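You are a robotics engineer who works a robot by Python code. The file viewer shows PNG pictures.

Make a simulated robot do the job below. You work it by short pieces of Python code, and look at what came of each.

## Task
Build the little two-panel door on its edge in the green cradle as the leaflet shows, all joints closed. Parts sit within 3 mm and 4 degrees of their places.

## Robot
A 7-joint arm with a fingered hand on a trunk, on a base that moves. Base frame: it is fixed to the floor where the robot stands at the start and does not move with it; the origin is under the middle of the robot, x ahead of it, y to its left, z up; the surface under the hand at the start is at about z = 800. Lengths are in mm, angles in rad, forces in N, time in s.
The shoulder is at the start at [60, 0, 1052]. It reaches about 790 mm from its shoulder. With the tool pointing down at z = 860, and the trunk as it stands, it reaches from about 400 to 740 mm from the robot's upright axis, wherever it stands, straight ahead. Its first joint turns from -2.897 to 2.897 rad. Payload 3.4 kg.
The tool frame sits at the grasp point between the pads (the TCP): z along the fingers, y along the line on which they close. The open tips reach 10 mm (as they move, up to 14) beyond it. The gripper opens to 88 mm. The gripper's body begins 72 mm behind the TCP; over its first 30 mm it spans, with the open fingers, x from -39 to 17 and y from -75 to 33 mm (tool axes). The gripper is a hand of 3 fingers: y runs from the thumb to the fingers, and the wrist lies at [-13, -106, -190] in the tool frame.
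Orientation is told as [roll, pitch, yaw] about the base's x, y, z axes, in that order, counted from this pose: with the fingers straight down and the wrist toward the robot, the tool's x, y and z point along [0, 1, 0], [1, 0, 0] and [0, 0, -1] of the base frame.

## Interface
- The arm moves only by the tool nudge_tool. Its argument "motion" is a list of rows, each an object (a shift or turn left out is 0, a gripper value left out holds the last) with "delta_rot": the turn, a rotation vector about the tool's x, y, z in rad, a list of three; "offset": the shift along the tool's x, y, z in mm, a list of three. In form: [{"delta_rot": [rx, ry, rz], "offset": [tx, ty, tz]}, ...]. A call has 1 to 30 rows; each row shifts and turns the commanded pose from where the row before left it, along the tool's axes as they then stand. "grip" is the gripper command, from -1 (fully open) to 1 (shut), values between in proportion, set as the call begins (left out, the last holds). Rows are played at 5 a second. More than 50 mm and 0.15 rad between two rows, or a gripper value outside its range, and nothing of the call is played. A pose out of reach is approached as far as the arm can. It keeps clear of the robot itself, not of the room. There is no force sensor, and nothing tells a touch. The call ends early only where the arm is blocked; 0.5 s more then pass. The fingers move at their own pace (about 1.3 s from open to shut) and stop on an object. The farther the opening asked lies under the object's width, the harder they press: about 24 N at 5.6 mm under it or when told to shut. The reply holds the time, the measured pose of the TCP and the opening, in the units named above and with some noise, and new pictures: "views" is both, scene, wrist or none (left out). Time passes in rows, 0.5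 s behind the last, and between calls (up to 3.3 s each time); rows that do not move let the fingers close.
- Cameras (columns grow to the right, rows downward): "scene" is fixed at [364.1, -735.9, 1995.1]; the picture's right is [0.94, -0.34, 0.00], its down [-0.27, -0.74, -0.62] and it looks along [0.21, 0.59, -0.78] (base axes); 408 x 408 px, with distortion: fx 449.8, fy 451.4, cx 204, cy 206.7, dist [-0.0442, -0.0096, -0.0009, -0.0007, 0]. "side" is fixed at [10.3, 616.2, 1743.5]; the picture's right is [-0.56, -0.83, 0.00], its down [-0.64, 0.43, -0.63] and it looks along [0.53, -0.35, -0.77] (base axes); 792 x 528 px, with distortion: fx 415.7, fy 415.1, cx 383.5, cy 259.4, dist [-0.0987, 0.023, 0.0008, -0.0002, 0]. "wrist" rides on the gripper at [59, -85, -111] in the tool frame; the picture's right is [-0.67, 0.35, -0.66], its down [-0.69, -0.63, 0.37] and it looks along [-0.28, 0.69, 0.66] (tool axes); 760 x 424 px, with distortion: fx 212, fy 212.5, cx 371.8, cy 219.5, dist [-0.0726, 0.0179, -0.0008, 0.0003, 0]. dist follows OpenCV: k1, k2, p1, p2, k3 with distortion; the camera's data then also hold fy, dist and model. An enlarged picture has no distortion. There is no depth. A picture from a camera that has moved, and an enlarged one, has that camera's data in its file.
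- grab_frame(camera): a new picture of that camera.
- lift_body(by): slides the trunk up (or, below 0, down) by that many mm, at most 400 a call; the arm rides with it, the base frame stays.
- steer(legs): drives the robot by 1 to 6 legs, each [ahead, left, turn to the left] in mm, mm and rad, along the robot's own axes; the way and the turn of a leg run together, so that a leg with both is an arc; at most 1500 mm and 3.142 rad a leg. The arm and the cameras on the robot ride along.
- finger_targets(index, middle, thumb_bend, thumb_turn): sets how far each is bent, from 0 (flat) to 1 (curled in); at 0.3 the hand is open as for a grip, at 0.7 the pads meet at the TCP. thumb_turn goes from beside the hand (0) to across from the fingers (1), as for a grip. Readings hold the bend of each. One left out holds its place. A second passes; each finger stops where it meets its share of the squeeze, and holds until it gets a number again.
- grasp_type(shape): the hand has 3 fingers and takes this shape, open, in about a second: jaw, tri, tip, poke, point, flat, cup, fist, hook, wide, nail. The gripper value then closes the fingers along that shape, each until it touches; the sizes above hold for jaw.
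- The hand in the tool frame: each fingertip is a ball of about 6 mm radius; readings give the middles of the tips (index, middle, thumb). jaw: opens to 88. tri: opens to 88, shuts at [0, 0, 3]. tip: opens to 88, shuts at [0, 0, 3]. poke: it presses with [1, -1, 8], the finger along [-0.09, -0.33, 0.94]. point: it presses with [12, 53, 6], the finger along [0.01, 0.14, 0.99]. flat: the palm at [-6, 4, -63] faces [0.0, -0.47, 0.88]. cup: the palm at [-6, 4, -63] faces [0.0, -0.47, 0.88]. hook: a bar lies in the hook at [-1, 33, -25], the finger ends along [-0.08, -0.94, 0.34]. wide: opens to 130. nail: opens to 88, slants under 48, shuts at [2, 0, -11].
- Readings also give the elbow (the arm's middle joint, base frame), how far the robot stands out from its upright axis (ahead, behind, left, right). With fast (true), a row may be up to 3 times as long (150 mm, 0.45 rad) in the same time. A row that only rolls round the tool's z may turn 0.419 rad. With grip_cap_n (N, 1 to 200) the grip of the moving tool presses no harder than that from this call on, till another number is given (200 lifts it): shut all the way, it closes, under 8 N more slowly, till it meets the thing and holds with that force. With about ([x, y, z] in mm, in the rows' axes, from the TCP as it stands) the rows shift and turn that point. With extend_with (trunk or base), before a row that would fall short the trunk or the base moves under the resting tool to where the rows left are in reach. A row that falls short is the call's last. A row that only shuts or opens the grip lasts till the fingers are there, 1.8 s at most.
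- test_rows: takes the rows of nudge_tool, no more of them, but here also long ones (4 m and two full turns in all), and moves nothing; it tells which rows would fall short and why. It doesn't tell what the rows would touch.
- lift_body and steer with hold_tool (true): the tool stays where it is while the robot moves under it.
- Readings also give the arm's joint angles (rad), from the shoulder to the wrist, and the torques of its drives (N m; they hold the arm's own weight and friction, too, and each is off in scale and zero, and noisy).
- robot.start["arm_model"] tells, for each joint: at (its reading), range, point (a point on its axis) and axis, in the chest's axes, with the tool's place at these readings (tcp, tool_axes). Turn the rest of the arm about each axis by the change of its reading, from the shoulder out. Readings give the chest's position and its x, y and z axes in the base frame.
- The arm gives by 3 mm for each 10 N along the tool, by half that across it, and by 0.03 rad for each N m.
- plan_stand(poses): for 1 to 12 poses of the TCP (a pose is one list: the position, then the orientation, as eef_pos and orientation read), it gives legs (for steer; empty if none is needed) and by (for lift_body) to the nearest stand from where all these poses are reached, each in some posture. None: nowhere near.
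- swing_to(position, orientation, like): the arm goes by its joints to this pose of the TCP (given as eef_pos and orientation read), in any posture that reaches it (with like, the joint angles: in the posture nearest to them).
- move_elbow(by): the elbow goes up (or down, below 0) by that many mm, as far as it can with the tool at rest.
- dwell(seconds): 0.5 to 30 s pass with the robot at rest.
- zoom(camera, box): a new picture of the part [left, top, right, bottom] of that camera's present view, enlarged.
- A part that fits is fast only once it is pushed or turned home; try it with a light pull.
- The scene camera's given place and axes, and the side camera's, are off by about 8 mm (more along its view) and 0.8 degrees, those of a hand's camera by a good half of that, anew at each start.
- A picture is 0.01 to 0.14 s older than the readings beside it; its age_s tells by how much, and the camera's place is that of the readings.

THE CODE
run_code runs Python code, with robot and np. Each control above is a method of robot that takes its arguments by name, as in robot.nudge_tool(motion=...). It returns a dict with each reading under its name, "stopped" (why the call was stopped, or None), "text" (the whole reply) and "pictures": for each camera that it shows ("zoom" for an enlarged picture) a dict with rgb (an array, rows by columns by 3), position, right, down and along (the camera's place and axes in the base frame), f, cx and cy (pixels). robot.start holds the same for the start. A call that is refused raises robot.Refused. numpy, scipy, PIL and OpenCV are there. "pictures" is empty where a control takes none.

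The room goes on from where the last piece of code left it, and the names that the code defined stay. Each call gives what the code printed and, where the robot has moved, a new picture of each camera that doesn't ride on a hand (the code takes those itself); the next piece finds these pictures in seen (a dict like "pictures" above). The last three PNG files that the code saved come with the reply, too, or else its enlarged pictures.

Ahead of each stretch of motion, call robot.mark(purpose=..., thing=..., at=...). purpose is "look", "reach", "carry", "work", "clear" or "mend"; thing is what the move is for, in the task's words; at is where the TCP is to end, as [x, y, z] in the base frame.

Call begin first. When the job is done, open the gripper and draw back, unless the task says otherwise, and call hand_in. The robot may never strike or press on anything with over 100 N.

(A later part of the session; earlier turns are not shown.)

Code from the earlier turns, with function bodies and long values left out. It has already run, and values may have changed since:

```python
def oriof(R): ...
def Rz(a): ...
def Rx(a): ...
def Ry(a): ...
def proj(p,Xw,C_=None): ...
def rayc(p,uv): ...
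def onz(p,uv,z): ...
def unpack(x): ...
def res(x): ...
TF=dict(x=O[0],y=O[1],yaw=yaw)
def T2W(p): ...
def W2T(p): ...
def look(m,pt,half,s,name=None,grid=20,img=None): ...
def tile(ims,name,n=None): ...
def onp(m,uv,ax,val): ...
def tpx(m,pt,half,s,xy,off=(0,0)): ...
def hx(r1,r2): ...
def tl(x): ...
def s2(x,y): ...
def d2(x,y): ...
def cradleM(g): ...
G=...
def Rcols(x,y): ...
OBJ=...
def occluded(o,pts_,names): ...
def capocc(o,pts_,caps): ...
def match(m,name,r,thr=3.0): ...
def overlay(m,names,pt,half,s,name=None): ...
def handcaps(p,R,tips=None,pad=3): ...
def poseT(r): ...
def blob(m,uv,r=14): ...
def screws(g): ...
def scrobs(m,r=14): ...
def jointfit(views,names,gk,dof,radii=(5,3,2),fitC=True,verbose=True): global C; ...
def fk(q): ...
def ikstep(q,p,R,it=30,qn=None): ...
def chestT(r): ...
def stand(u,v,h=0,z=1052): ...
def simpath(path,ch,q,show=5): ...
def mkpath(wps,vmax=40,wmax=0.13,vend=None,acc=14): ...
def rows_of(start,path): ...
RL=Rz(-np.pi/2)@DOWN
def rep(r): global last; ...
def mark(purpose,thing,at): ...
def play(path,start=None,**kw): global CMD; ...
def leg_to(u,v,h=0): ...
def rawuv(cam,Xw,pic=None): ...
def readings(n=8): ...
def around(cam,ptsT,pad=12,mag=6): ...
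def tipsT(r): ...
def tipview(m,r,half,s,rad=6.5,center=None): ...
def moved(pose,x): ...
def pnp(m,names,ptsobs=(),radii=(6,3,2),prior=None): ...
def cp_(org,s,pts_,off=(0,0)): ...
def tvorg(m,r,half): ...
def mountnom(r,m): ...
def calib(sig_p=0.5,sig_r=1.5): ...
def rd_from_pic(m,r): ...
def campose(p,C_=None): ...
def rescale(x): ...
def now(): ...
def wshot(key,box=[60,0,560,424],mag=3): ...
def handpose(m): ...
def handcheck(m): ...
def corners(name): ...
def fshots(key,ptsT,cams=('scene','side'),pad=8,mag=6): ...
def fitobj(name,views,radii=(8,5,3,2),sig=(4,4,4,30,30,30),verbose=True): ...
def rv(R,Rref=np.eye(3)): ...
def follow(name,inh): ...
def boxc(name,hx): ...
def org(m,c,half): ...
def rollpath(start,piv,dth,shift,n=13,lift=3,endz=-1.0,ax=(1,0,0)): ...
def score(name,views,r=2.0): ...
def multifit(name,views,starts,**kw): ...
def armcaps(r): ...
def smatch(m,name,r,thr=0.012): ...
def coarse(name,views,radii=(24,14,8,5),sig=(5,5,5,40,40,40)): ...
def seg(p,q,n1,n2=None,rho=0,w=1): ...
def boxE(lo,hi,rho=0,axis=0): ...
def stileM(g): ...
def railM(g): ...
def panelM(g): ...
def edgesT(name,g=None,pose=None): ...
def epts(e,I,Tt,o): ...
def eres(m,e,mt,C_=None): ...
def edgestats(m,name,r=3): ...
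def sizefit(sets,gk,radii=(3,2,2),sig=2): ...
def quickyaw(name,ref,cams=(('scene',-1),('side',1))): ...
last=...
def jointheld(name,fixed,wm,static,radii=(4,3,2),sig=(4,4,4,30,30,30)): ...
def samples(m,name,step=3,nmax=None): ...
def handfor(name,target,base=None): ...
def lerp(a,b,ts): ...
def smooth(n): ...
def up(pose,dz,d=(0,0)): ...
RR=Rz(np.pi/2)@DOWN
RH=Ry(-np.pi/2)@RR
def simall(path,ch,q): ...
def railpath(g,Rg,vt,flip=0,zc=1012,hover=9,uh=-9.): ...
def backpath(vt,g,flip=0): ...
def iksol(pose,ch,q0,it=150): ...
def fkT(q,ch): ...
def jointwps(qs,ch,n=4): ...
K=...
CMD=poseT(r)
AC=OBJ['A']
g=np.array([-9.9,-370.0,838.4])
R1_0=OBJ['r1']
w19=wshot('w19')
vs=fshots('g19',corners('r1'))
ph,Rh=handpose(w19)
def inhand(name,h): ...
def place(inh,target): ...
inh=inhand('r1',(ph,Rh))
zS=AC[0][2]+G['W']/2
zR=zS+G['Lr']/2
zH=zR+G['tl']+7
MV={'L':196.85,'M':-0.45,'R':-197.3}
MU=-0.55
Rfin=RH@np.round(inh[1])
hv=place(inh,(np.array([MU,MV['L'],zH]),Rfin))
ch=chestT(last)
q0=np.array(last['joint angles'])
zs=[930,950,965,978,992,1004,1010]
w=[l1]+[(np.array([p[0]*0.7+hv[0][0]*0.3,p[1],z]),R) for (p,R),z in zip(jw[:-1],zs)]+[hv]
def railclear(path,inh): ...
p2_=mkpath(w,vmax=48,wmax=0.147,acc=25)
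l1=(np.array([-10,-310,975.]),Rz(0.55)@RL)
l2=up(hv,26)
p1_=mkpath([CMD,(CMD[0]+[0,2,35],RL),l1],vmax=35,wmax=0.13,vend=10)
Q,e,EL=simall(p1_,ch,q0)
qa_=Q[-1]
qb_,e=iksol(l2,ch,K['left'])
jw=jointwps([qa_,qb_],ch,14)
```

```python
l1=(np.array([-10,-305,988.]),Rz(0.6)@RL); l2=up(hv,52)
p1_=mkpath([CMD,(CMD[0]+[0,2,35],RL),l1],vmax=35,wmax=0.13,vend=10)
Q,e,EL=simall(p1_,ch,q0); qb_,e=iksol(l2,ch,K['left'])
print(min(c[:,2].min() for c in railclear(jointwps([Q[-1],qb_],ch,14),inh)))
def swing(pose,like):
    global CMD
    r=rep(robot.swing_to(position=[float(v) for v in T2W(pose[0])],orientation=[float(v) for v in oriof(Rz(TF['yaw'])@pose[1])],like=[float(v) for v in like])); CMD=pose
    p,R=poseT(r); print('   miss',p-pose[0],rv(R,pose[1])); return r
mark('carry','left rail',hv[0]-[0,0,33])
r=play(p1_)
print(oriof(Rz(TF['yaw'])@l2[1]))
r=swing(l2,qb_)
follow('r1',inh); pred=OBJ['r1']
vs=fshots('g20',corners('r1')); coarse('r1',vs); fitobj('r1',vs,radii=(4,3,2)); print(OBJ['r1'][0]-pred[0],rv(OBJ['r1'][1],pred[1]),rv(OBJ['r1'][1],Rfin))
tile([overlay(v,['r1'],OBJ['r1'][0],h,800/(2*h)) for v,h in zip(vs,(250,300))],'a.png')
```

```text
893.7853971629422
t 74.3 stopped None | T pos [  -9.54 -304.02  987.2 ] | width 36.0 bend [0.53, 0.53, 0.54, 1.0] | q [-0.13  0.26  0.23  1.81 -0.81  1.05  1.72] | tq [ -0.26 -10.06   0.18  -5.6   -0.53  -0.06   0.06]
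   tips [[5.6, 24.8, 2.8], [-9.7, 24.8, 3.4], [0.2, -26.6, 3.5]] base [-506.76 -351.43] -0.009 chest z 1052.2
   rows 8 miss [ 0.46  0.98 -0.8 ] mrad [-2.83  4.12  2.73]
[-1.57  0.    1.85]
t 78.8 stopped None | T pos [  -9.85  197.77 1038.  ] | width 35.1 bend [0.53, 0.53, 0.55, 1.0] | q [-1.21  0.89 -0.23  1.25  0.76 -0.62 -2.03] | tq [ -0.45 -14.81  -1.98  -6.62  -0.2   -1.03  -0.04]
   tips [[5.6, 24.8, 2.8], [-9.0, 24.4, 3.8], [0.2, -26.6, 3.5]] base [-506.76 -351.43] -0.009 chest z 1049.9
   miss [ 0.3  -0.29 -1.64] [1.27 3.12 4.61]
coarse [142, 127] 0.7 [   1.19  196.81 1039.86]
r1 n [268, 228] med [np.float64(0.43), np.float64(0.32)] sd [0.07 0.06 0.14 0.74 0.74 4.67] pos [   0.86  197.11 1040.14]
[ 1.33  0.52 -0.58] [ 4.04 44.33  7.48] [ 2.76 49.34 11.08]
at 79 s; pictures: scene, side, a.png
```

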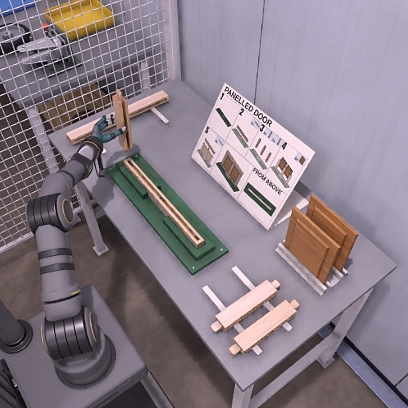

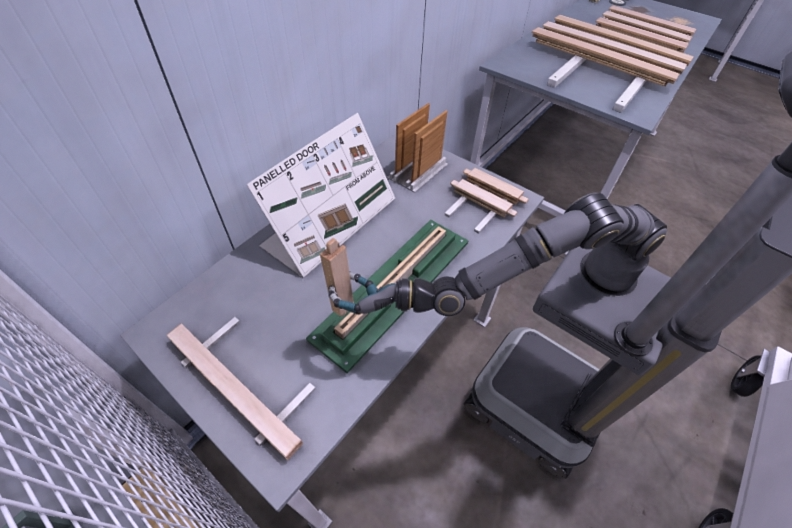

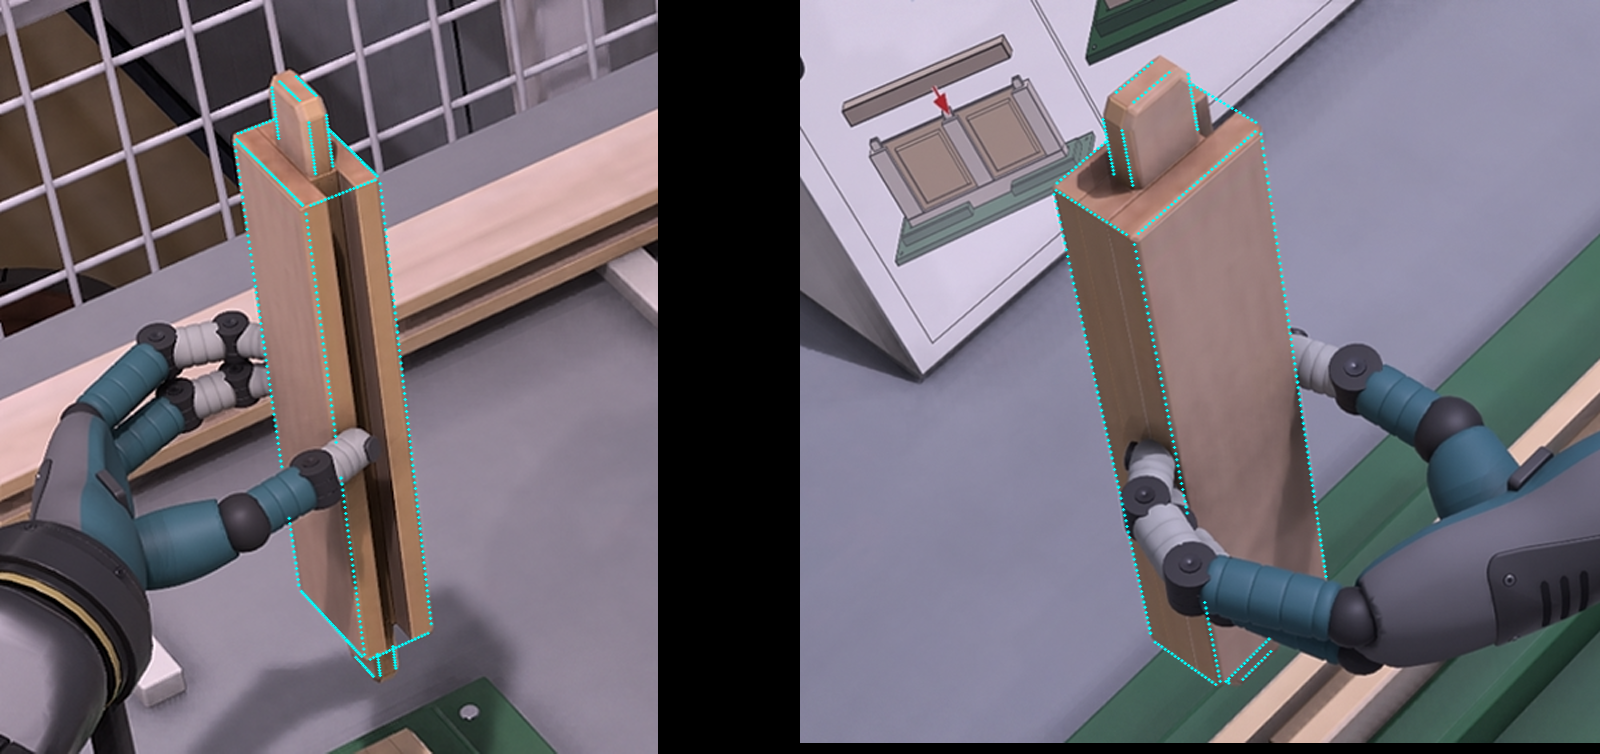

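```python
def tipof(name):
    p,R=OBJ[name]; a=R[:,2]*np.sign(R[2,2]); return p-a*(G['Lr']/2+G['tl']),p+a*(G['Lr']/2+G['tl'])
def measure(name,key,static=('A','cr'),wbox=[60,0,460,330],ref=None,use_wrist=True):
    vs=fshots(key,corners(name)); coarse(name,vs,radii=(12,8,5),sig=(3,3,3,20,20,20)); fitobj(name,vs,radii=(3,2),sig=(2,2,2,15,15,15))
    wm=None
    if use_wrist:
        wm=wshot(key+'w',wbox,3); pnp(wm,list(static)+[name],radii=(10,6,4)); jointheld(name,vs,wm,list(static),radii=(3,2),sig=(2,2,2,15,15,15))
    if ref is not None: print('   rot',rv(OBJ[name][1],ref))
    return vs,wm
zH=zR+G['tl']+5
tg=(np.array([MU,MV['L'],zH]),Rfin)
r=play(mkpath([CMD,handfor('r1',tg)],vmax=14,wmax=0.03))
OBJ['r1']=tg
vs,wm=measure('r1','g21',ref=Rfin); print('tips',tipof('r1'))
tile([overlay(vs[0],['r1','A'],tipof('r1')[0],100,4),overlay(vs[1],['r1','A'],tipof('r1')[0],100,4),overlay(wm,['r1','A'],tipof('r1')[0],400,1)],'a.png',2)
```

```text
t 80.3 stopped None | T pos [-11.97 198.72 985.8 ] | width 35.5 bend [0.53, 0.53, 0.55, 1.0] | q [-1.22  1.04 -0.23  1.22  0.71 -0.75 -1.97] | tq [ -0.19 -15.32  -2.09  -6.1   -0.32  -1.04   0.03]
   tips [[5.6, 24.8, 2.8], [-9.0, 24.4, 3.8], [0.2, -27.3, 1.9]] base [-506.76 -351.43] -0.009 chest z 1049.9
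   rows 5 miss [-0.46  0.8  -0.38] mrad [-0.73  0.52 -0.04]
coarse [103, 129] 0.74 [ -1.14 197.17 987.93]
r1 n [262, 223] med [np.float64(0.37), np.float64(0.24)] sd [0.06 0.06 0.13 0.66 0.61 3.57] pos [ -1.17 197.16 987.41]
pnp n 247 med 0.57 sd [0.16 0.24 0.16 0.72 0.76 1.88]
r1 n [267, 226] 155 [48, 31] med [np.float64(0.39), np.float64(0.24), np.float64(0.5)] sd [0.05 0.05 0.09 0.61 0.58 3.37]
   pos [ -1.21 197.2  987.58]
hand by picture [-11.34 198.52 985.84] minus reading [1.07 0.14 0.57] [ 7.95 -5.56  1.89]
   rot [19.12 -2.36 -6.51]
tips (array([ -0.92, 199.51, 866.8 ]), array([  -1.51,  194.89, 1108.36]))
at 80 s; pictures: scene, side, a.png
```

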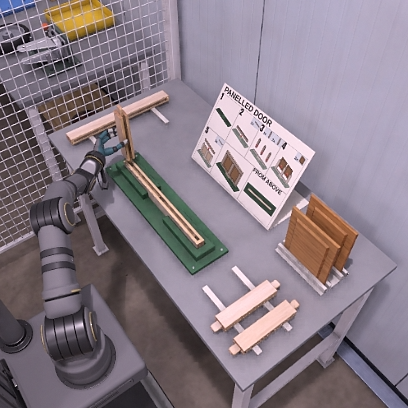

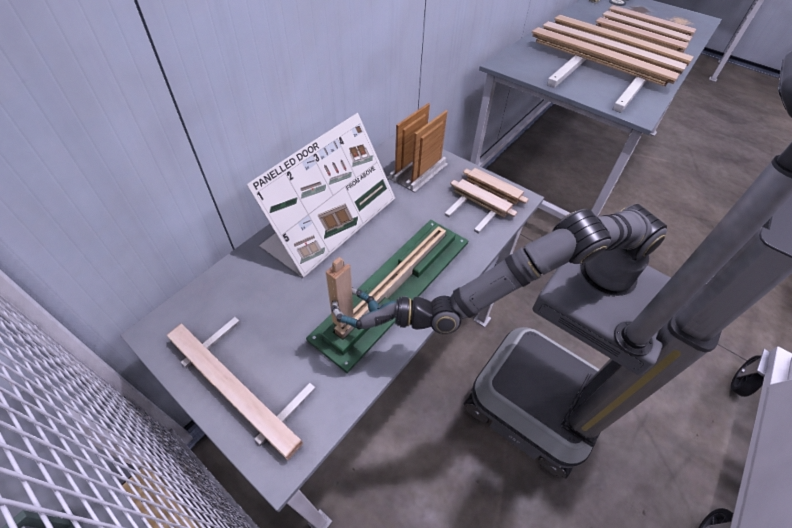

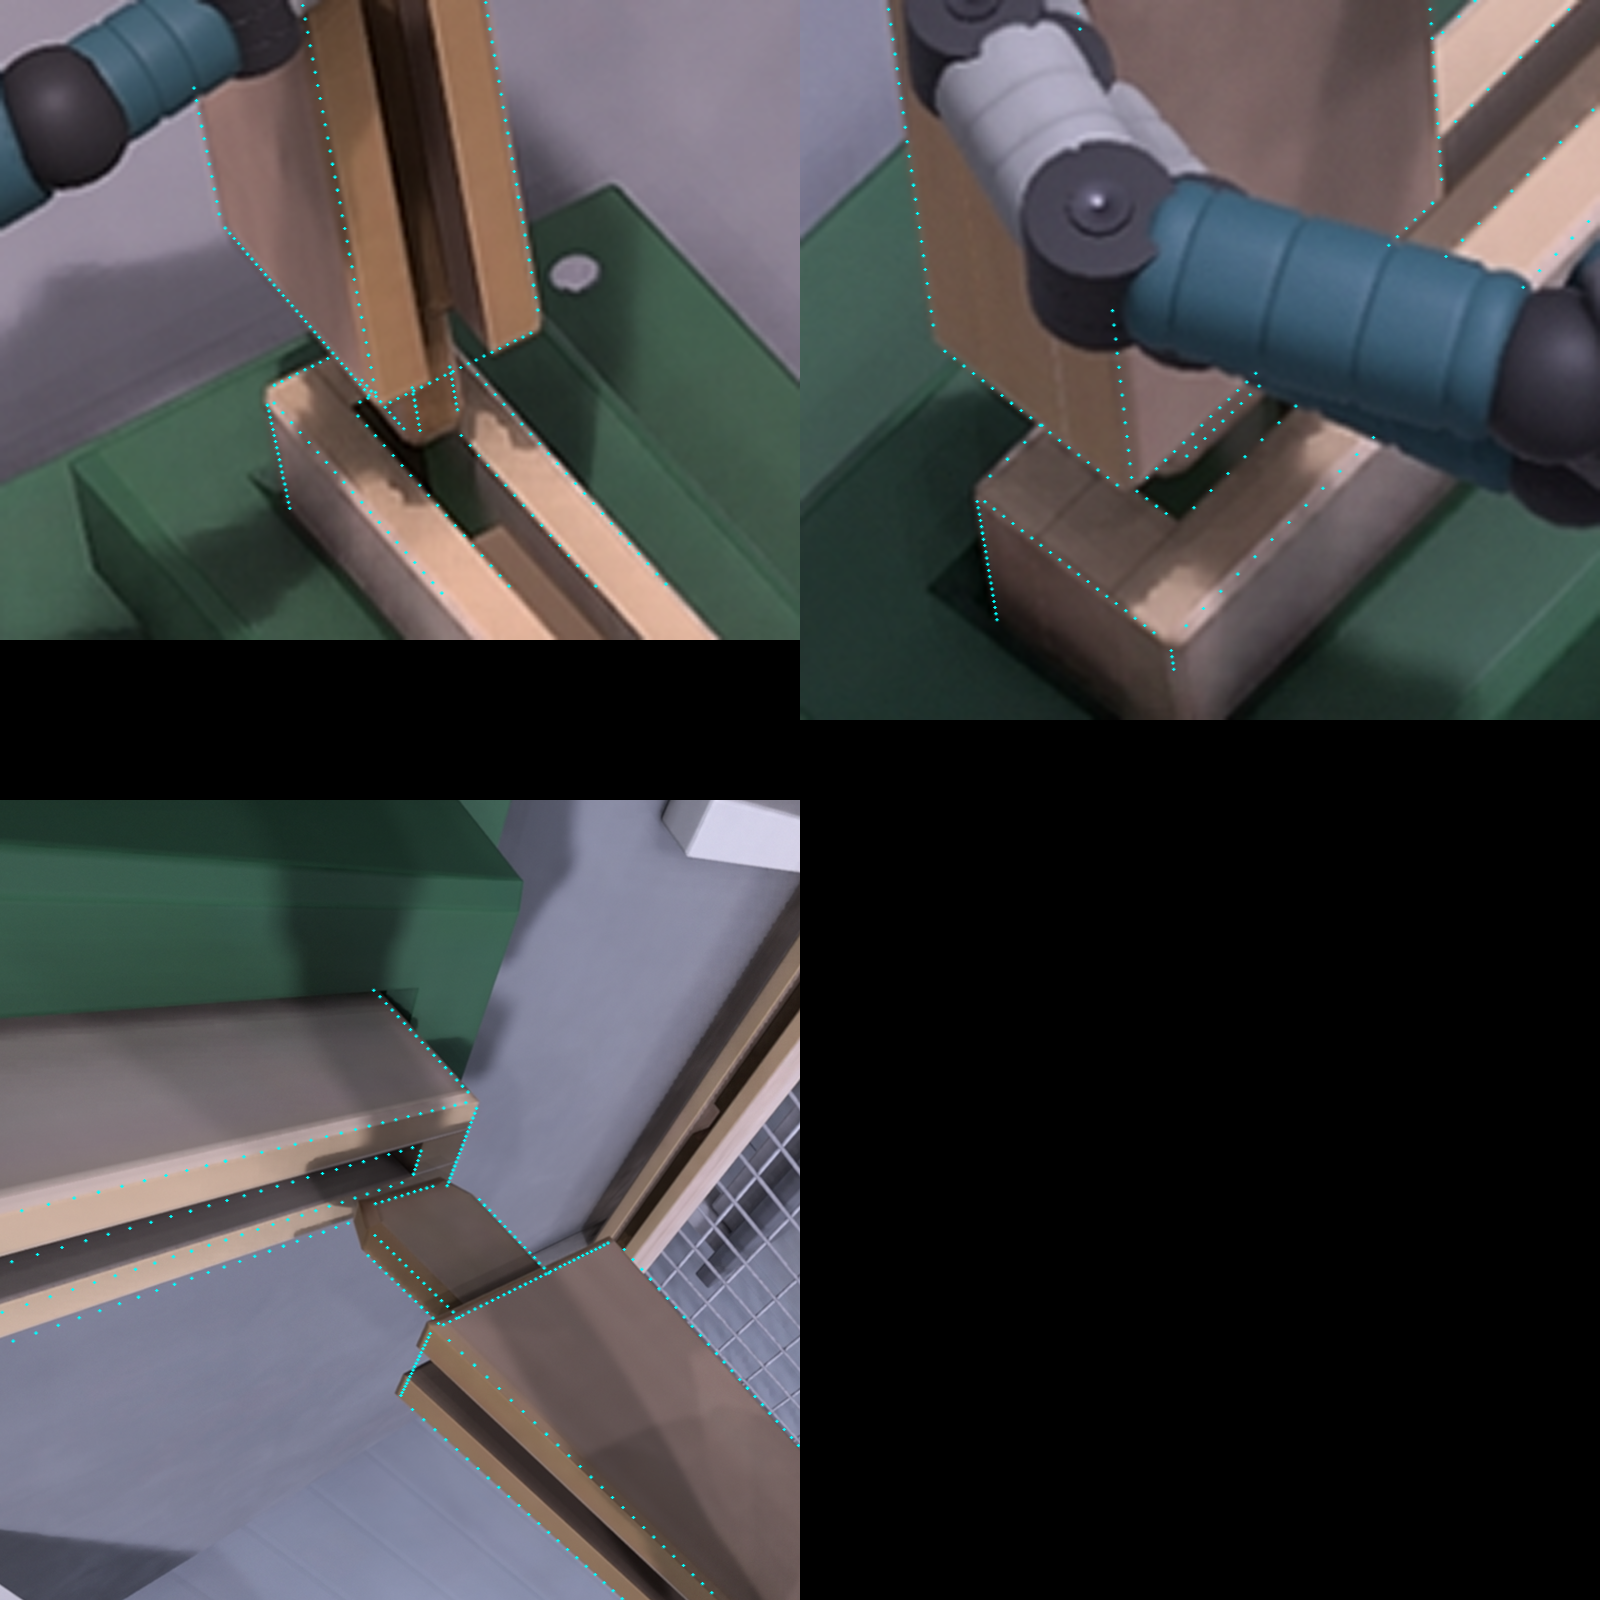

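```python
tg=(np.array([MU,MV['L']-0.3,zR+G['tl']+2]),Rfin)
h1=handfor('r1',tg)
path=lerp(CMD,h1,[0.5,1])+[up(h1,-d) for d in (1.5,3.5,6,9,12.5,16,18)]
r=play(path)
OBJ['r1']=up(tg,-18)
vs,wm=measure('r1','g22',ref=Rfin); print('tips',tipof('r1'),'gap',OBJ['r1'][0][2]-zR)
tile([overlay(vs[0],['r1','A'],tipof('r1')[0]+[0,0,20],100,4),overlay(wm,['r1','A'],tipof('r1')[0]+[0,0,20],200,2)],'a.png',2)
```

```text
t 82.6 stopped None | T pos [-10.3  198.01 966.  ] | width 35.5 bend [0.53, 0.53, 0.55, 1.0] | q [-1.21  1.08 -0.23  1.21  0.7  -0.76 -1.95] | tq [  0.02 -14.82  -1.89  -5.29  -0.27  -0.97   0.  ]
   tips [[5.6, 24.8, 2.8], [-9.0, 24.4, 3.8], [0.0, -26.5, 1.7]] base [-506.76 -351.43] -0.009 chest z 1049.9
   rows 9 miss [0.55 0.83 1.16] mrad [-3.59 -0.48  2.44]
coarse [63, 98] 0.39 [  0.13 196.56 968.06]
r1 n [239, 221] med [np.float64(0.38), np.float64(0.23)] sd [0.06 0.06 0.12 0.63 0.63 3.81] pos [ -0.11 196.59 967.33]
pnp n 276 med 0.6 sd [0.13 0.18 0.17 0.75 0.91 1.36]
r1 n [241, 224] 143 [65, 65] med [np.float64(0.42), np.float64(0.24), np.float64(0.29)] sd [0.06 0.05 0.08 0.57 0.59 3.36]
   pos [ -0.04 196.49 967.12]
hand by picture [-10.48 197.79 966.67] minus reading [ 2.05 -0.78  1.75] [ -2.84   5.93 -13.04]
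   rot [-4.48  3.28 -6.88]
tips (array([ -0.44, 195.95, 846.32]), array([   0.36,  197.03, 1087.92])) gap 11.062599761387787
at 83 s; pictures: scene, side, a.png
```

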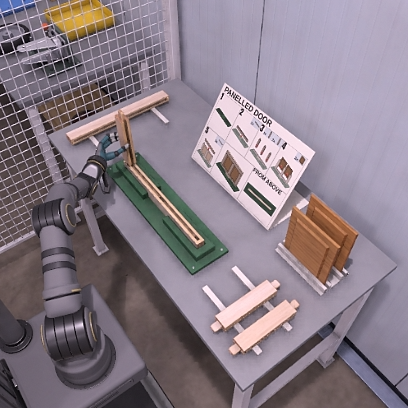

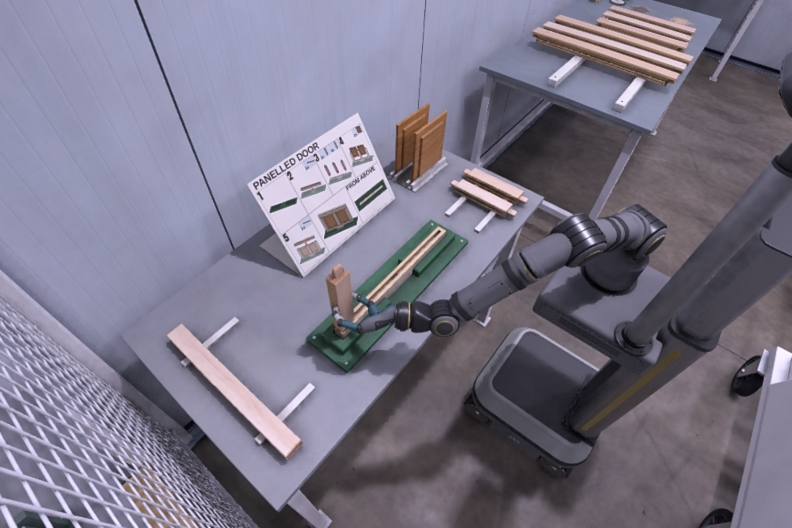

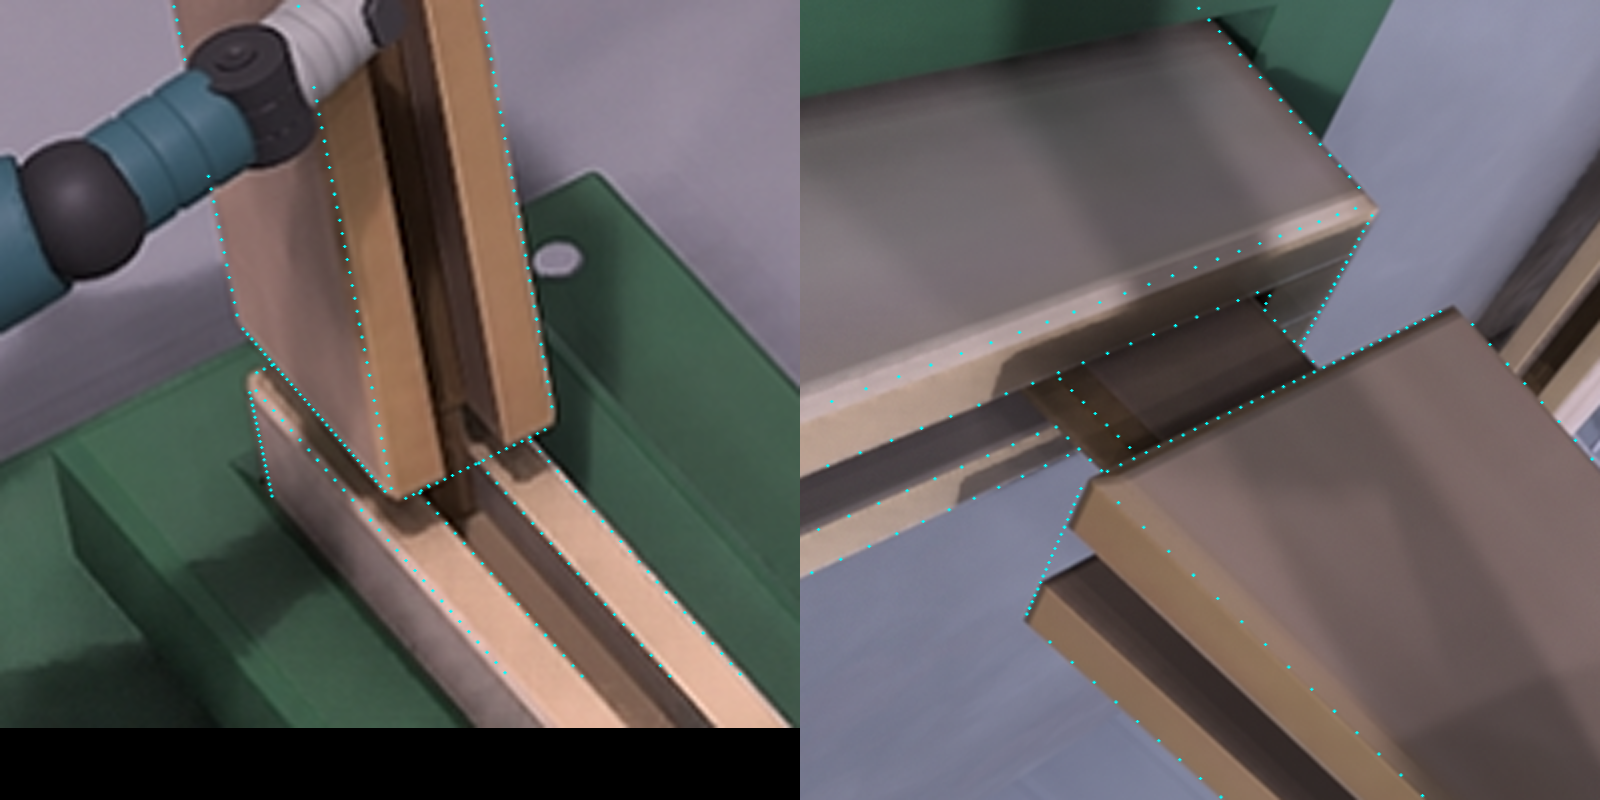

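```python
mark('work','left rail',CMD[0]-[0,0,11])
h1=up(CMD,0,(-0.3,0.3))
r=play([up(h1,-d) for d in (3,6,9,11.5,13.5,15)])
OBJ['r1']=(np.array([MU,MV['L'],zR+1]),Rfin)
vs,wm=measure('r1','g23',ref=Rfin); print('tips',tipof('r1'),'gap',OBJ['r1'][0][2]-zR)
tile([look(vs[0],[0,197,865],60,6.6),look(wm,[0,197,865],130,3)],'a.png',2)
```

```text
t 84.0 stopped None | T pos [-11.16 198.27 952.7 ] | width 35.5 bend [0.53, 0.53, 0.55, 1.0] | q [-1.2   1.12 -0.23  1.18  0.69 -0.78 -1.94] | tq [ -0.06 -10.02  -0.6   -2.19   0.16   0.67   0.13]
   tips [[4.1, 25.1, 3.6], [-9.9, 24.6, 3.0], [-1.3, -27.0, 2.0]] base [-506.88 -351.5 ] -0.009 chest z 1051.0
   rows 6 miss [-0.01  0.79  2.86] mrad [ 2.38 -2.55  2.48]
coarse [71, 100] 0.58 [ -0.26 197.47 956.39]
r1 n [237, 224] med [np.float64(0.42), np.float64(0.26)] sd [0.06 0.06 0.11 0.7  0.68 3.93] pos [ -0.38 197.51 955.56]
pnp n 218 med 0.84 sd [0.19 0.27 0.22 0.89 1.42 2.16]
r1 n [252, 221] 126 [38, 78] med [np.float64(0.42), np.float64(0.34), np.float64(0.38)] sd [0.06 0.07 0.1  0.82 0.73 3.78]
   pos [ -0.39 197.46 956.04]
hand by picture [-10.8  198.57 953.41] minus reading [1.12 0.44 0.92] [ 2.08 -4.   -1.02]
   rot [-4.3   1.84 -3.18]
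tips (array([ -0.61, 196.94, 835.25]), array([  -0.17,  197.98, 1076.84])) gap -0.015442723325463703
at 84 s; pictures: scene, side, a.png
```

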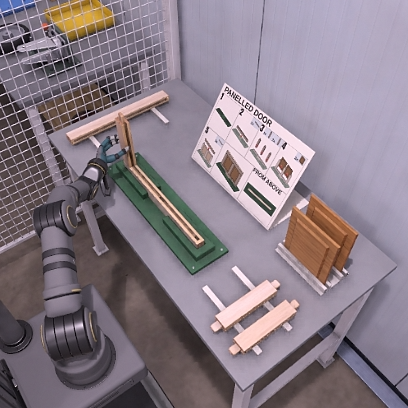

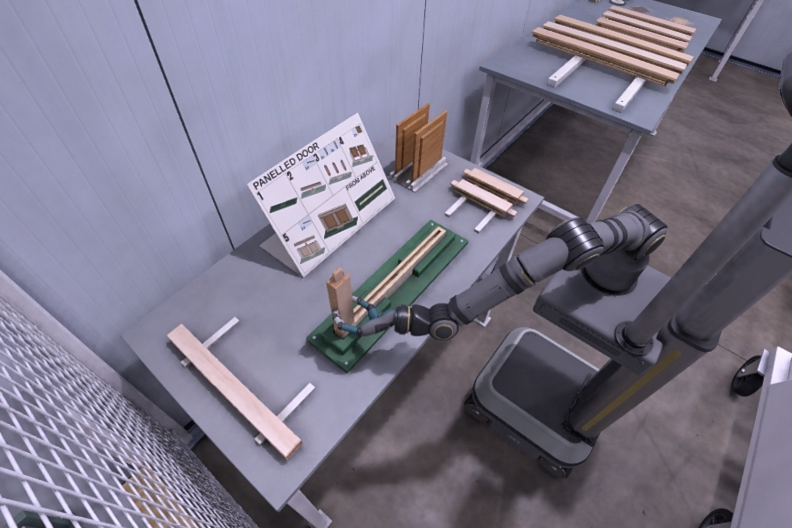

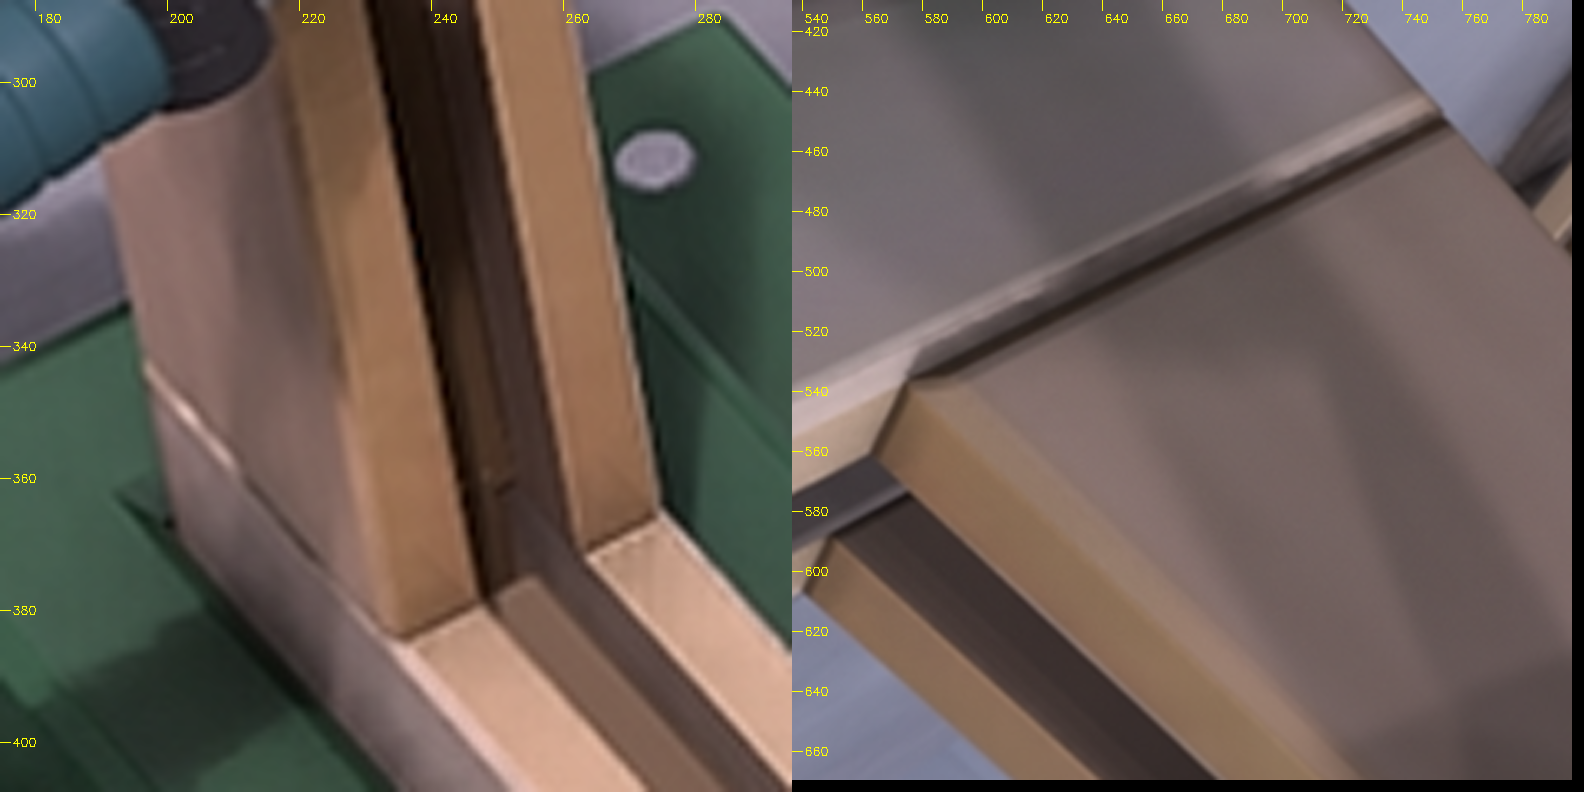

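```python
h2=CMD
r=play([up(h2,-d) for d in (2,4,5,5)])
r=play([up(h2,d) for d in (-1,3,5.5,7.5)])
vs=fshots('g24',np.r_[corners('r1'),[[0,100,840]]]); wm=wshot('g24w',[100,0,400,260],4)
fitobj('r1',vs,radii=(8,5,3,2)); print('gap',OBJ['r1'][0][2]-zR,rv(OBJ['r1'][1],Rfin))
tile([look(vs[0],[0,197,865],60,6.6),look(wm,[0,197,865],200,2)],'a.png',2)
```

```text
t 85.0 stopped None | T pos [-11.25 199.03 949.9 ] | width 35.4 bend [0.53, 0.53, 0.6, 1.0] | q [-1.2   1.13 -0.22  1.17  0.69 -0.78 -1.94] | tq [ 0.01 -6.17  0.69 -0.27  0.46  1.86  0.28]
   tips [[4.1, 25.1, 3.6], [-9.9, 24.6, 3.0], [-3.4, -27.2, 1.8]] base [-506.79 -351.52] -0.009 chest z 1050.3
   rows 4 miss [-0.09  1.55  5.06] mrad [ 9.31 -7.65  0.58]
t 86.2 stopped None | T pos [-11.95 199.13 956.  ] | width 35.3 bend [0.53, 0.53, 0.55, 1.0] | q [-1.21  1.1  -0.23  1.19  0.7  -0.76 -1.95] | tq [ -0.13 -16.3   -2.04  -5.64  -0.21  -0.93  -0.04]
   tips [[4.1, 25.1, 3.6], [-9.2, 24.2, 3.0], [-0.7, -26.6, 1.9]] base [-506.76 -351.43] -0.009 chest z 1049.9
   rows 4 miss [-0.79  1.65 -1.34] mrad [-2.56  1.51  0.38]
r1 n [245, 221] med [np.float64(0.45), np.float64(0.28)] sd [0.07 0.06 0.14 0.67 0.87 4.35] pos [ -0.59 196.73 959.36]
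gap 3.304086042487029 [ 5.    2.57 -2.56]
at 86 s; pictures: scene, side, a.png
```

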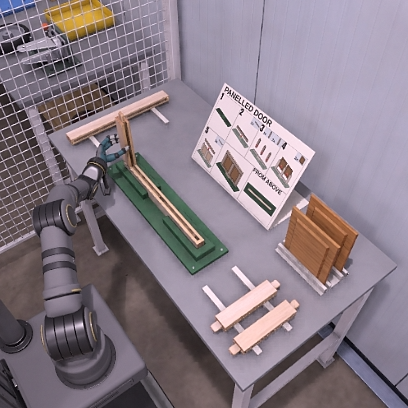

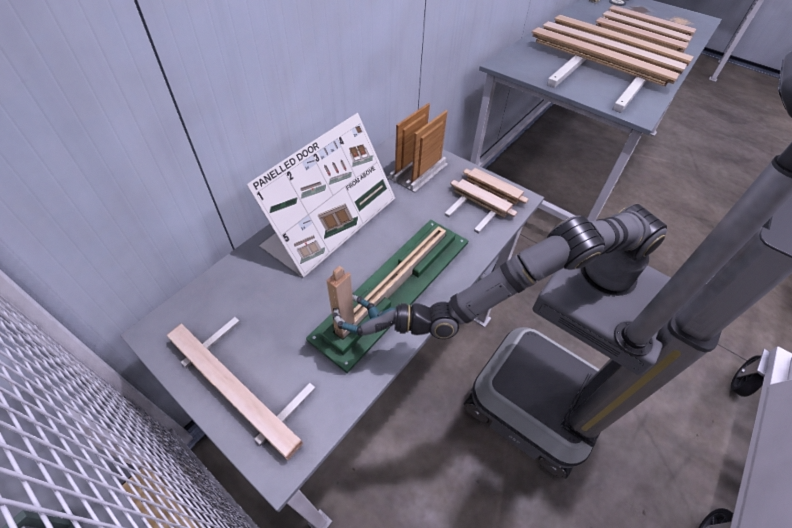

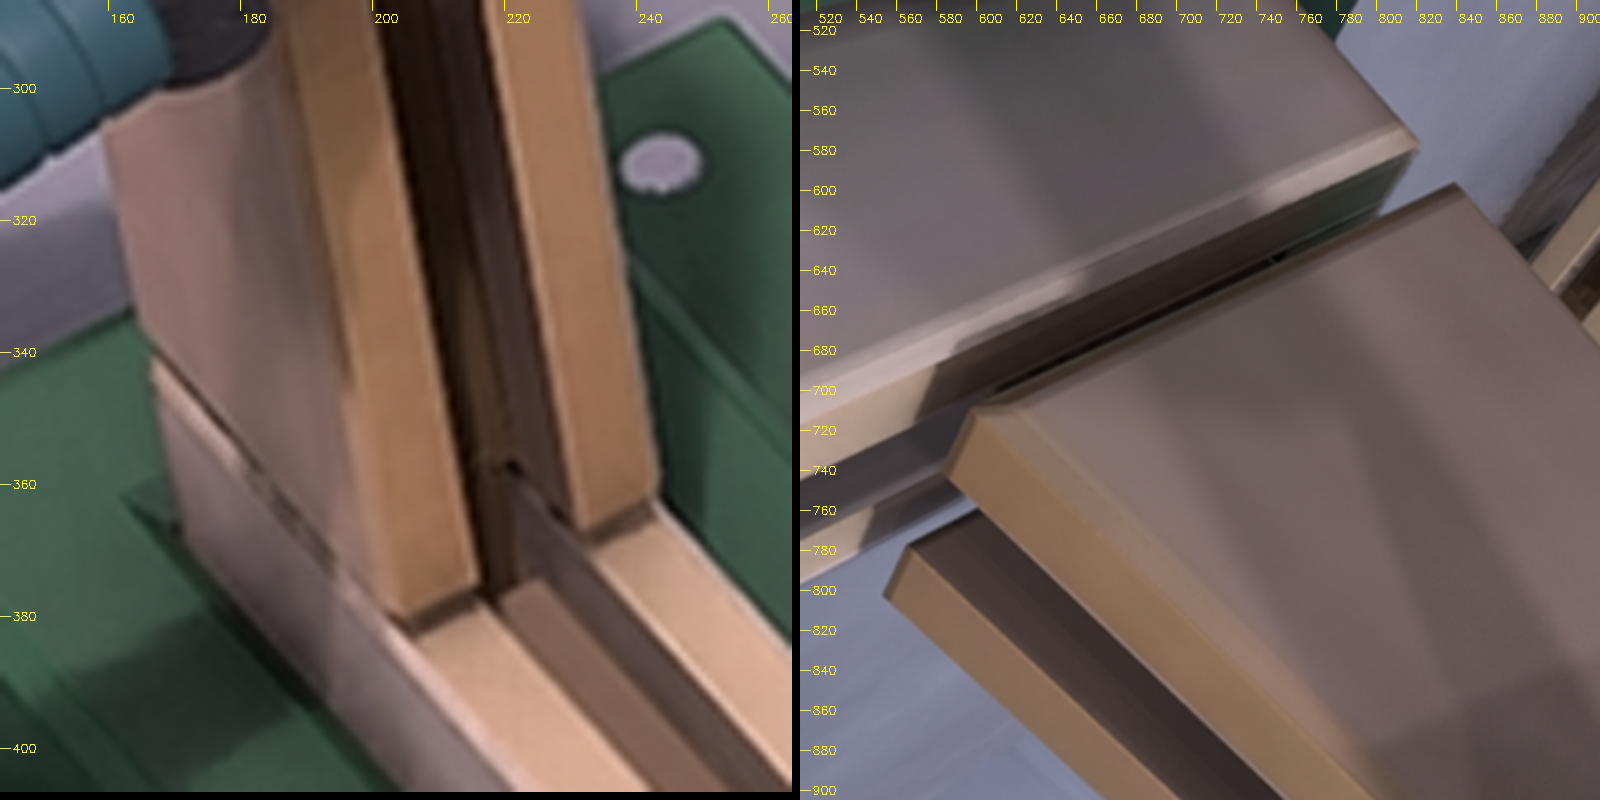

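```python
r=play([up(h2,d) for d in (4.5,2,0,-2,-2,1.5)])
mark('clear','left rail',CMD[0]+[-55,0,0])
p,R=CMD
path=[(p+[0,0,1],R),(p+[0,0,1.5],R)]; path+=mkpath([path[-1],(p+[-55,-8,12],R)],vmax=25,vend=10)
r=play(path,grip=-0.3)
OBJ['r1']=(np.array([MU,MV['L'],zR]),Rfin)
vs=fshots('g25',corners('r1')); fitobj('r1',vs,radii=(5,3,2)); print('gap',OBJ['r1'][0][2]-zR,rv(OBJ['r1'][1],Rfin),tipof('r1'))
tile([overlay(v,['r1'],OBJ['r1'][0],h,800/(2*h)) for v,h in zip(vs,(250,300))],'a.png')
ch=chestT(last)
pre=(np.array([-10.5,-529.4,900.]),RR)
qb_,e=iksol(pre,ch,K['r3 RR']); print(qb_,e)
for p,R in jointwps([np.array(last['joint angles']),qb_],ch,10): print(p.round(),R[:,2])
```

```text
t 87.7 stopped None | T pos [-10.66 199.27 952.8 ] | width 34.9 bend [0.53, 0.53, 0.55, 1.0] | q [-1.21  1.12 -0.23  1.18  0.7  -0.77 -1.94] | tq [ -0.21 -12.48  -0.85  -3.24   0.14   0.32   0.08]
   tips [[5.1, 24.2, 2.8], [-9.2, 24.2, 3.0], [-0.7, -26.6, 1.9]] base [-506.88 -351.5 ] -0.009 chest z 1050.7
   rows 6 miss [0.5  1.79 1.46] mrad [ 0.38 -2.53  0.48]
t 90.3 stopped None | T pos [-64.13 189.08 962.9 ] | width 57.4 bend [0.44, 0.44, 0.44, 0.99] | q [-1.31  0.97 -0.21  1.42  0.74 -0.88 -1.96] | tq [ -0.57 -14.6   -1.49  -5.14  -0.12  -0.79   0.01]
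   tips [[4.7, 33.8, 2.3], [-8.8, 34.5, 3.2], [0.5, -36.4, 3.7]] base [-506.76 -351.43] -0.009 chest z 1050.7
   rows 6 miss [ 2.03 -0.4  -0.44] mrad [-3.58  0.53 -0.59]
r1 n [249, 236] med [np.float64(0.44), np.float64(0.28)] sd [0.06 0.07 0.12 0.83 0.68 4.06] pos [ -0.51 197.23 955.78]
gap -0.28200417390178245 [ 2.2   3.43 -5.44] (array([ -0.93, 197.49, 834.98]), array([  -0.1 ,  196.96, 1076.58]))
[ 0.69  0.97  0.24  1.    0.35  1.54 -2.17] 0.013315685233911832
[  8. 144. 928.] [ 0.99 -0.07 -0.12]
[ 68.  85. 897.] [ 0.95 -0.13 -0.29]
[112.  16. 872.] [ 0.88 -0.19 -0.44]
[141. -60. 854.] [ 0.78 -0.24 -0.58]
[ 153. -142.  843.] [ 0.66 -0.26 -0.71]
[ 150. -225.  840.] [ 0.52 -0.26 -0.81]
[ 131. -308.  844.] [ 0.38 -0.23 -0.89]
[  97. -388.  856.] [ 0.24 -0.18 -0.95]
[  50. -463.  875.] [ 0.11 -0.1  -0.99]
[ -11. -529.  900.] [ 0. -0. -1.]
at 90 s; pictures: scene, side, a.png
```

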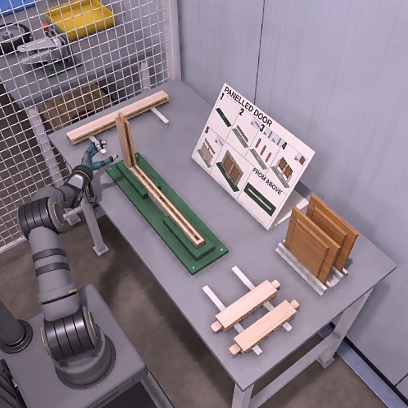

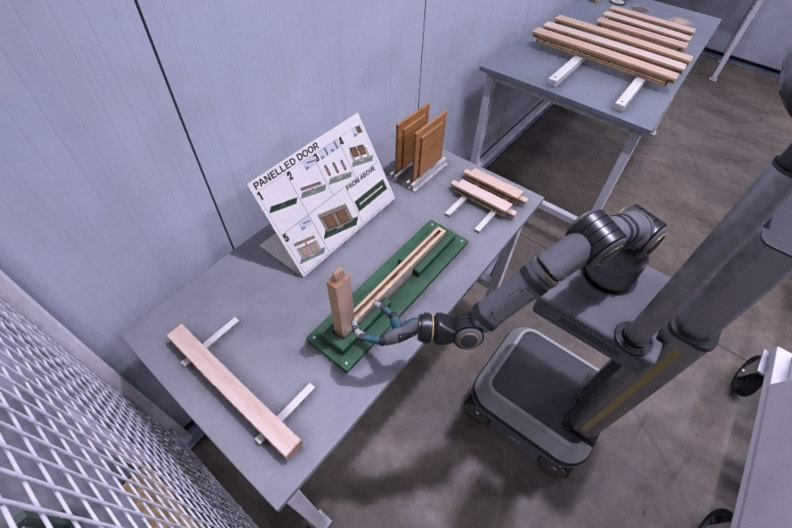

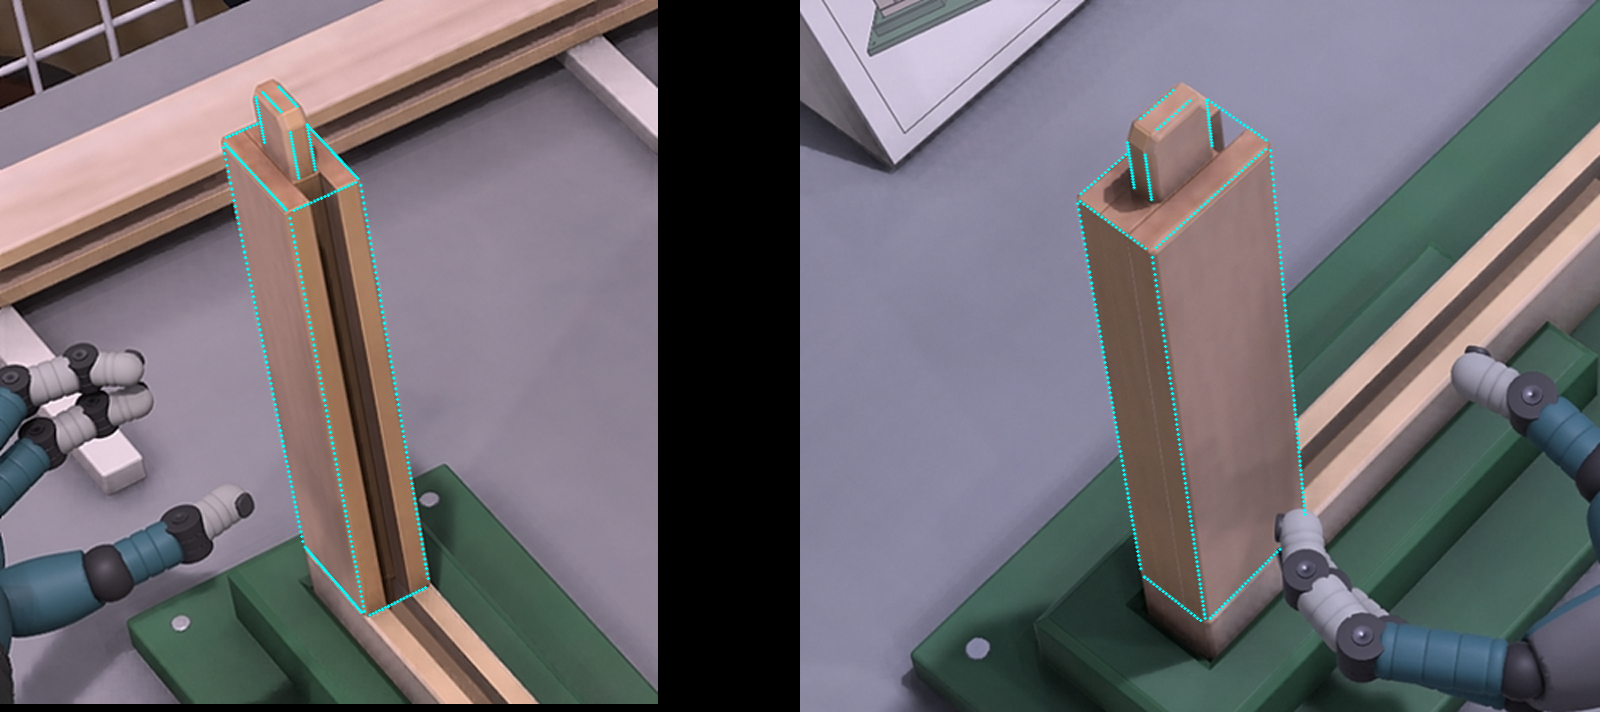

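```python
def search(mk,ch,q0,n=60,seed=0,dim=6,good=None):
    rng=np.random.default_rng(seed); out=[]
    for i in range(n):
        x=rng.uniform(-1,1,dim); path=mk(x)
        if len(path)>30: continue
        Q,e,EL=simall(path,ch,q0); st=np.abs(np.diff(Q,axis=0)).max(); out.append((e/5+st+(0 if good is None or good(Q[-1]) else 2)+0.02*np.abs(np.diff(Q,axis=0)).sum(),x,st,Q))
    out.sort(key=lambda a:a[0]); return out
pre=(np.array([-10.5,-529.4,868.]),RR)
def mk(x):
    a=(np.array([-45+30*x[0],-60+60*x[1],975+35*x[2]]),Rz(0.25*x[3])@Ry(-np.radians(55+15*x[4]))@RR)
    b=(np.array([-20,-370,935.]),Rz(0.12*x[3])@Ry(-np.radians(14+8*x[5]))@RR)
    return mkpath([CMD,a,b,(pre[0]+[0,12,18],RR),pre],vmax=48,wmax=0.14,acc=18)
q0=np.array(last['joint angles'])
res_=search(mk,ch,q0,50,good=lambda q:q[5]>0 and abs(q[4])<1.5)
for c,x,st,Q in res_[:8]: print(round(c,2),x,round(st,2),Q[-1])
print(res_[0][3][::2])
```

```text
1.04 [-0.21  0.82  0.12  0.16 -0.61  0.05] 0.73 [ 1.08  1.35  1.22  1.01 -0.56  1.52 -1.78]
1.16 [-0.02  0.95  0.55 -0.38 -0.46  0.73] 0.87 [ 1.05  1.28  1.09  1.01 -0.42  1.49 -1.84]
2.56 [ 0.85  0.94 -0.97  0.73  0.96  0.91] 0.31 [ 0.25  1.1  -0.64  1.01 -2.11 -1.69  0.69]
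2.61 [ 0.49  0.7  -0.72  0.41  0.64  0.96] 0.35 [ 0.26  1.09 -0.6   1.01 -2.14 -1.68  0.7 ]
2.61 [0.76 0.62 0.34 0.92 0.85 0.5 ] 0.35 [ 0.25  1.1  -0.64  1.01 -2.11 -1.69  0.69]
2.62 [-0.15  0.17 -0.75  0.87  0.37  0.65] 0.36 [ 0.25  1.1  -0.64  1.01 -2.11 -1.69  0.69]
2.66 [ 0.21  0.46  0.09  0.87  0.63 -0.99] 0.39 [ 0.25  1.09 -0.63  1.01 -2.12 -1.69  0.69]
2.66 [ 0.75 -0.06  0.83  0.53  0.83 -0.75] 0.4 [ 0.24  1.1  -0.65  1.01 -2.1  -1.69  0.69]
[[-1.31  0.97 -0.21  1.42  0.74 -0.88 -1.96]
 [-1.29  0.82 -0.21  1.58  0.71 -0.78 -1.87]
 [-1.17  0.54 -0.19  1.84  0.55 -0.54 -1.66]
 [-0.82  0.31 -0.    2.    0.11 -0.25 -1.25]
 [ 0.48  0.37  1.15  2.09 -0.75  0.01 -0.63]
 [ 1.01  0.79  1.55  2.12 -0.82  0.35 -0.89]
 [ 1.22  1.06  1.6   2.04 -0.75  0.67 -1.16]
 [ 1.3   1.18  1.55  1.84 -0.66  0.96 -1.38]
 [ 1.26  1.24  1.45  1.52 -0.59  1.24 -1.56]
 [ 1.13  1.31  1.3   1.13 -0.57  1.49 -1.71]
 [ 1.08  1.35  1.22  1.01 -0.56  1.52 -1.78]]
at 90 s; pictures: none, as the robot has not moved
```

```python
path=mk(np.array([0,0.6,-0.2,0.7,0.8,0.5])); Q,e,EL=simall(path,ch,q0); print(len(path),e,np.abs(np.diff(Q,axis=0)).max(),Q[-1])
t_=robot.test_rows(motion=rows_of(CMD,path))['text']; print(t_)
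assert t_.startswith('every row')
mark('reach','middle rail',[-10.5,-529.4,839.5])
r=play(path,grip=-0.25)
w26=wshot('w26'); pnp(w26,['r2','r3'],radii=(14,8,4,2)); ph,Rh=handcheck(w26); print('true minus command',ph-CMD[0],rv(Rh,CMD[1]))
overlay(w26,['r2','r3'],[-10,-529,830],1000,0.7,'a.png');
```

```text
19 0.004395029005814387 0.36059603200631496 [ 0.24  1.1  -0.65  1.01 -2.11 -1.69  0.69]
every row is in reach
fingertips at the last pose, as now bent (base frame): [[674.0, -267.0, 865.0], [687.0, -262.0, 865.0], [699.0, -332.0, 865.0]]
t 94.8 stopped None | T pos [ -10.31 -529.59  866.6 ] | width 55.2 bend [0.45, 0.45, 0.45, 0.99] | q [ 0.28  1.08 -0.56  1.01 -2.17 -1.66  0.71] | tq [ -0.45 -14.05  -2.2   -4.37   0.23  -0.33   0.  ]
   tips [[4.5, 32.4, 2.7], [-8.5, 33.2, 2.5], [0.4, -34.0, 2.6]] base [-506.85 -351.4 ] -0.009 chest z 1049.9
   rows 19 miss [ 0.19 -0.19 -1.4 ] mrad [ 1.   -1.   -3.86]
pnp n 400 med 0.26 sd [0.29 0.15 0.24 1.24 1.28 0.77]
hand by picture [ -10.04 -528.33  868.79] minus reading [0.65 0.68 2.26] [-5.59 -6.97 -2.45]
true minus command [0.46 1.07 0.79] [-4.37 -6.53 -7.08]
at 95 s; pictures: scene, side, a.png
```

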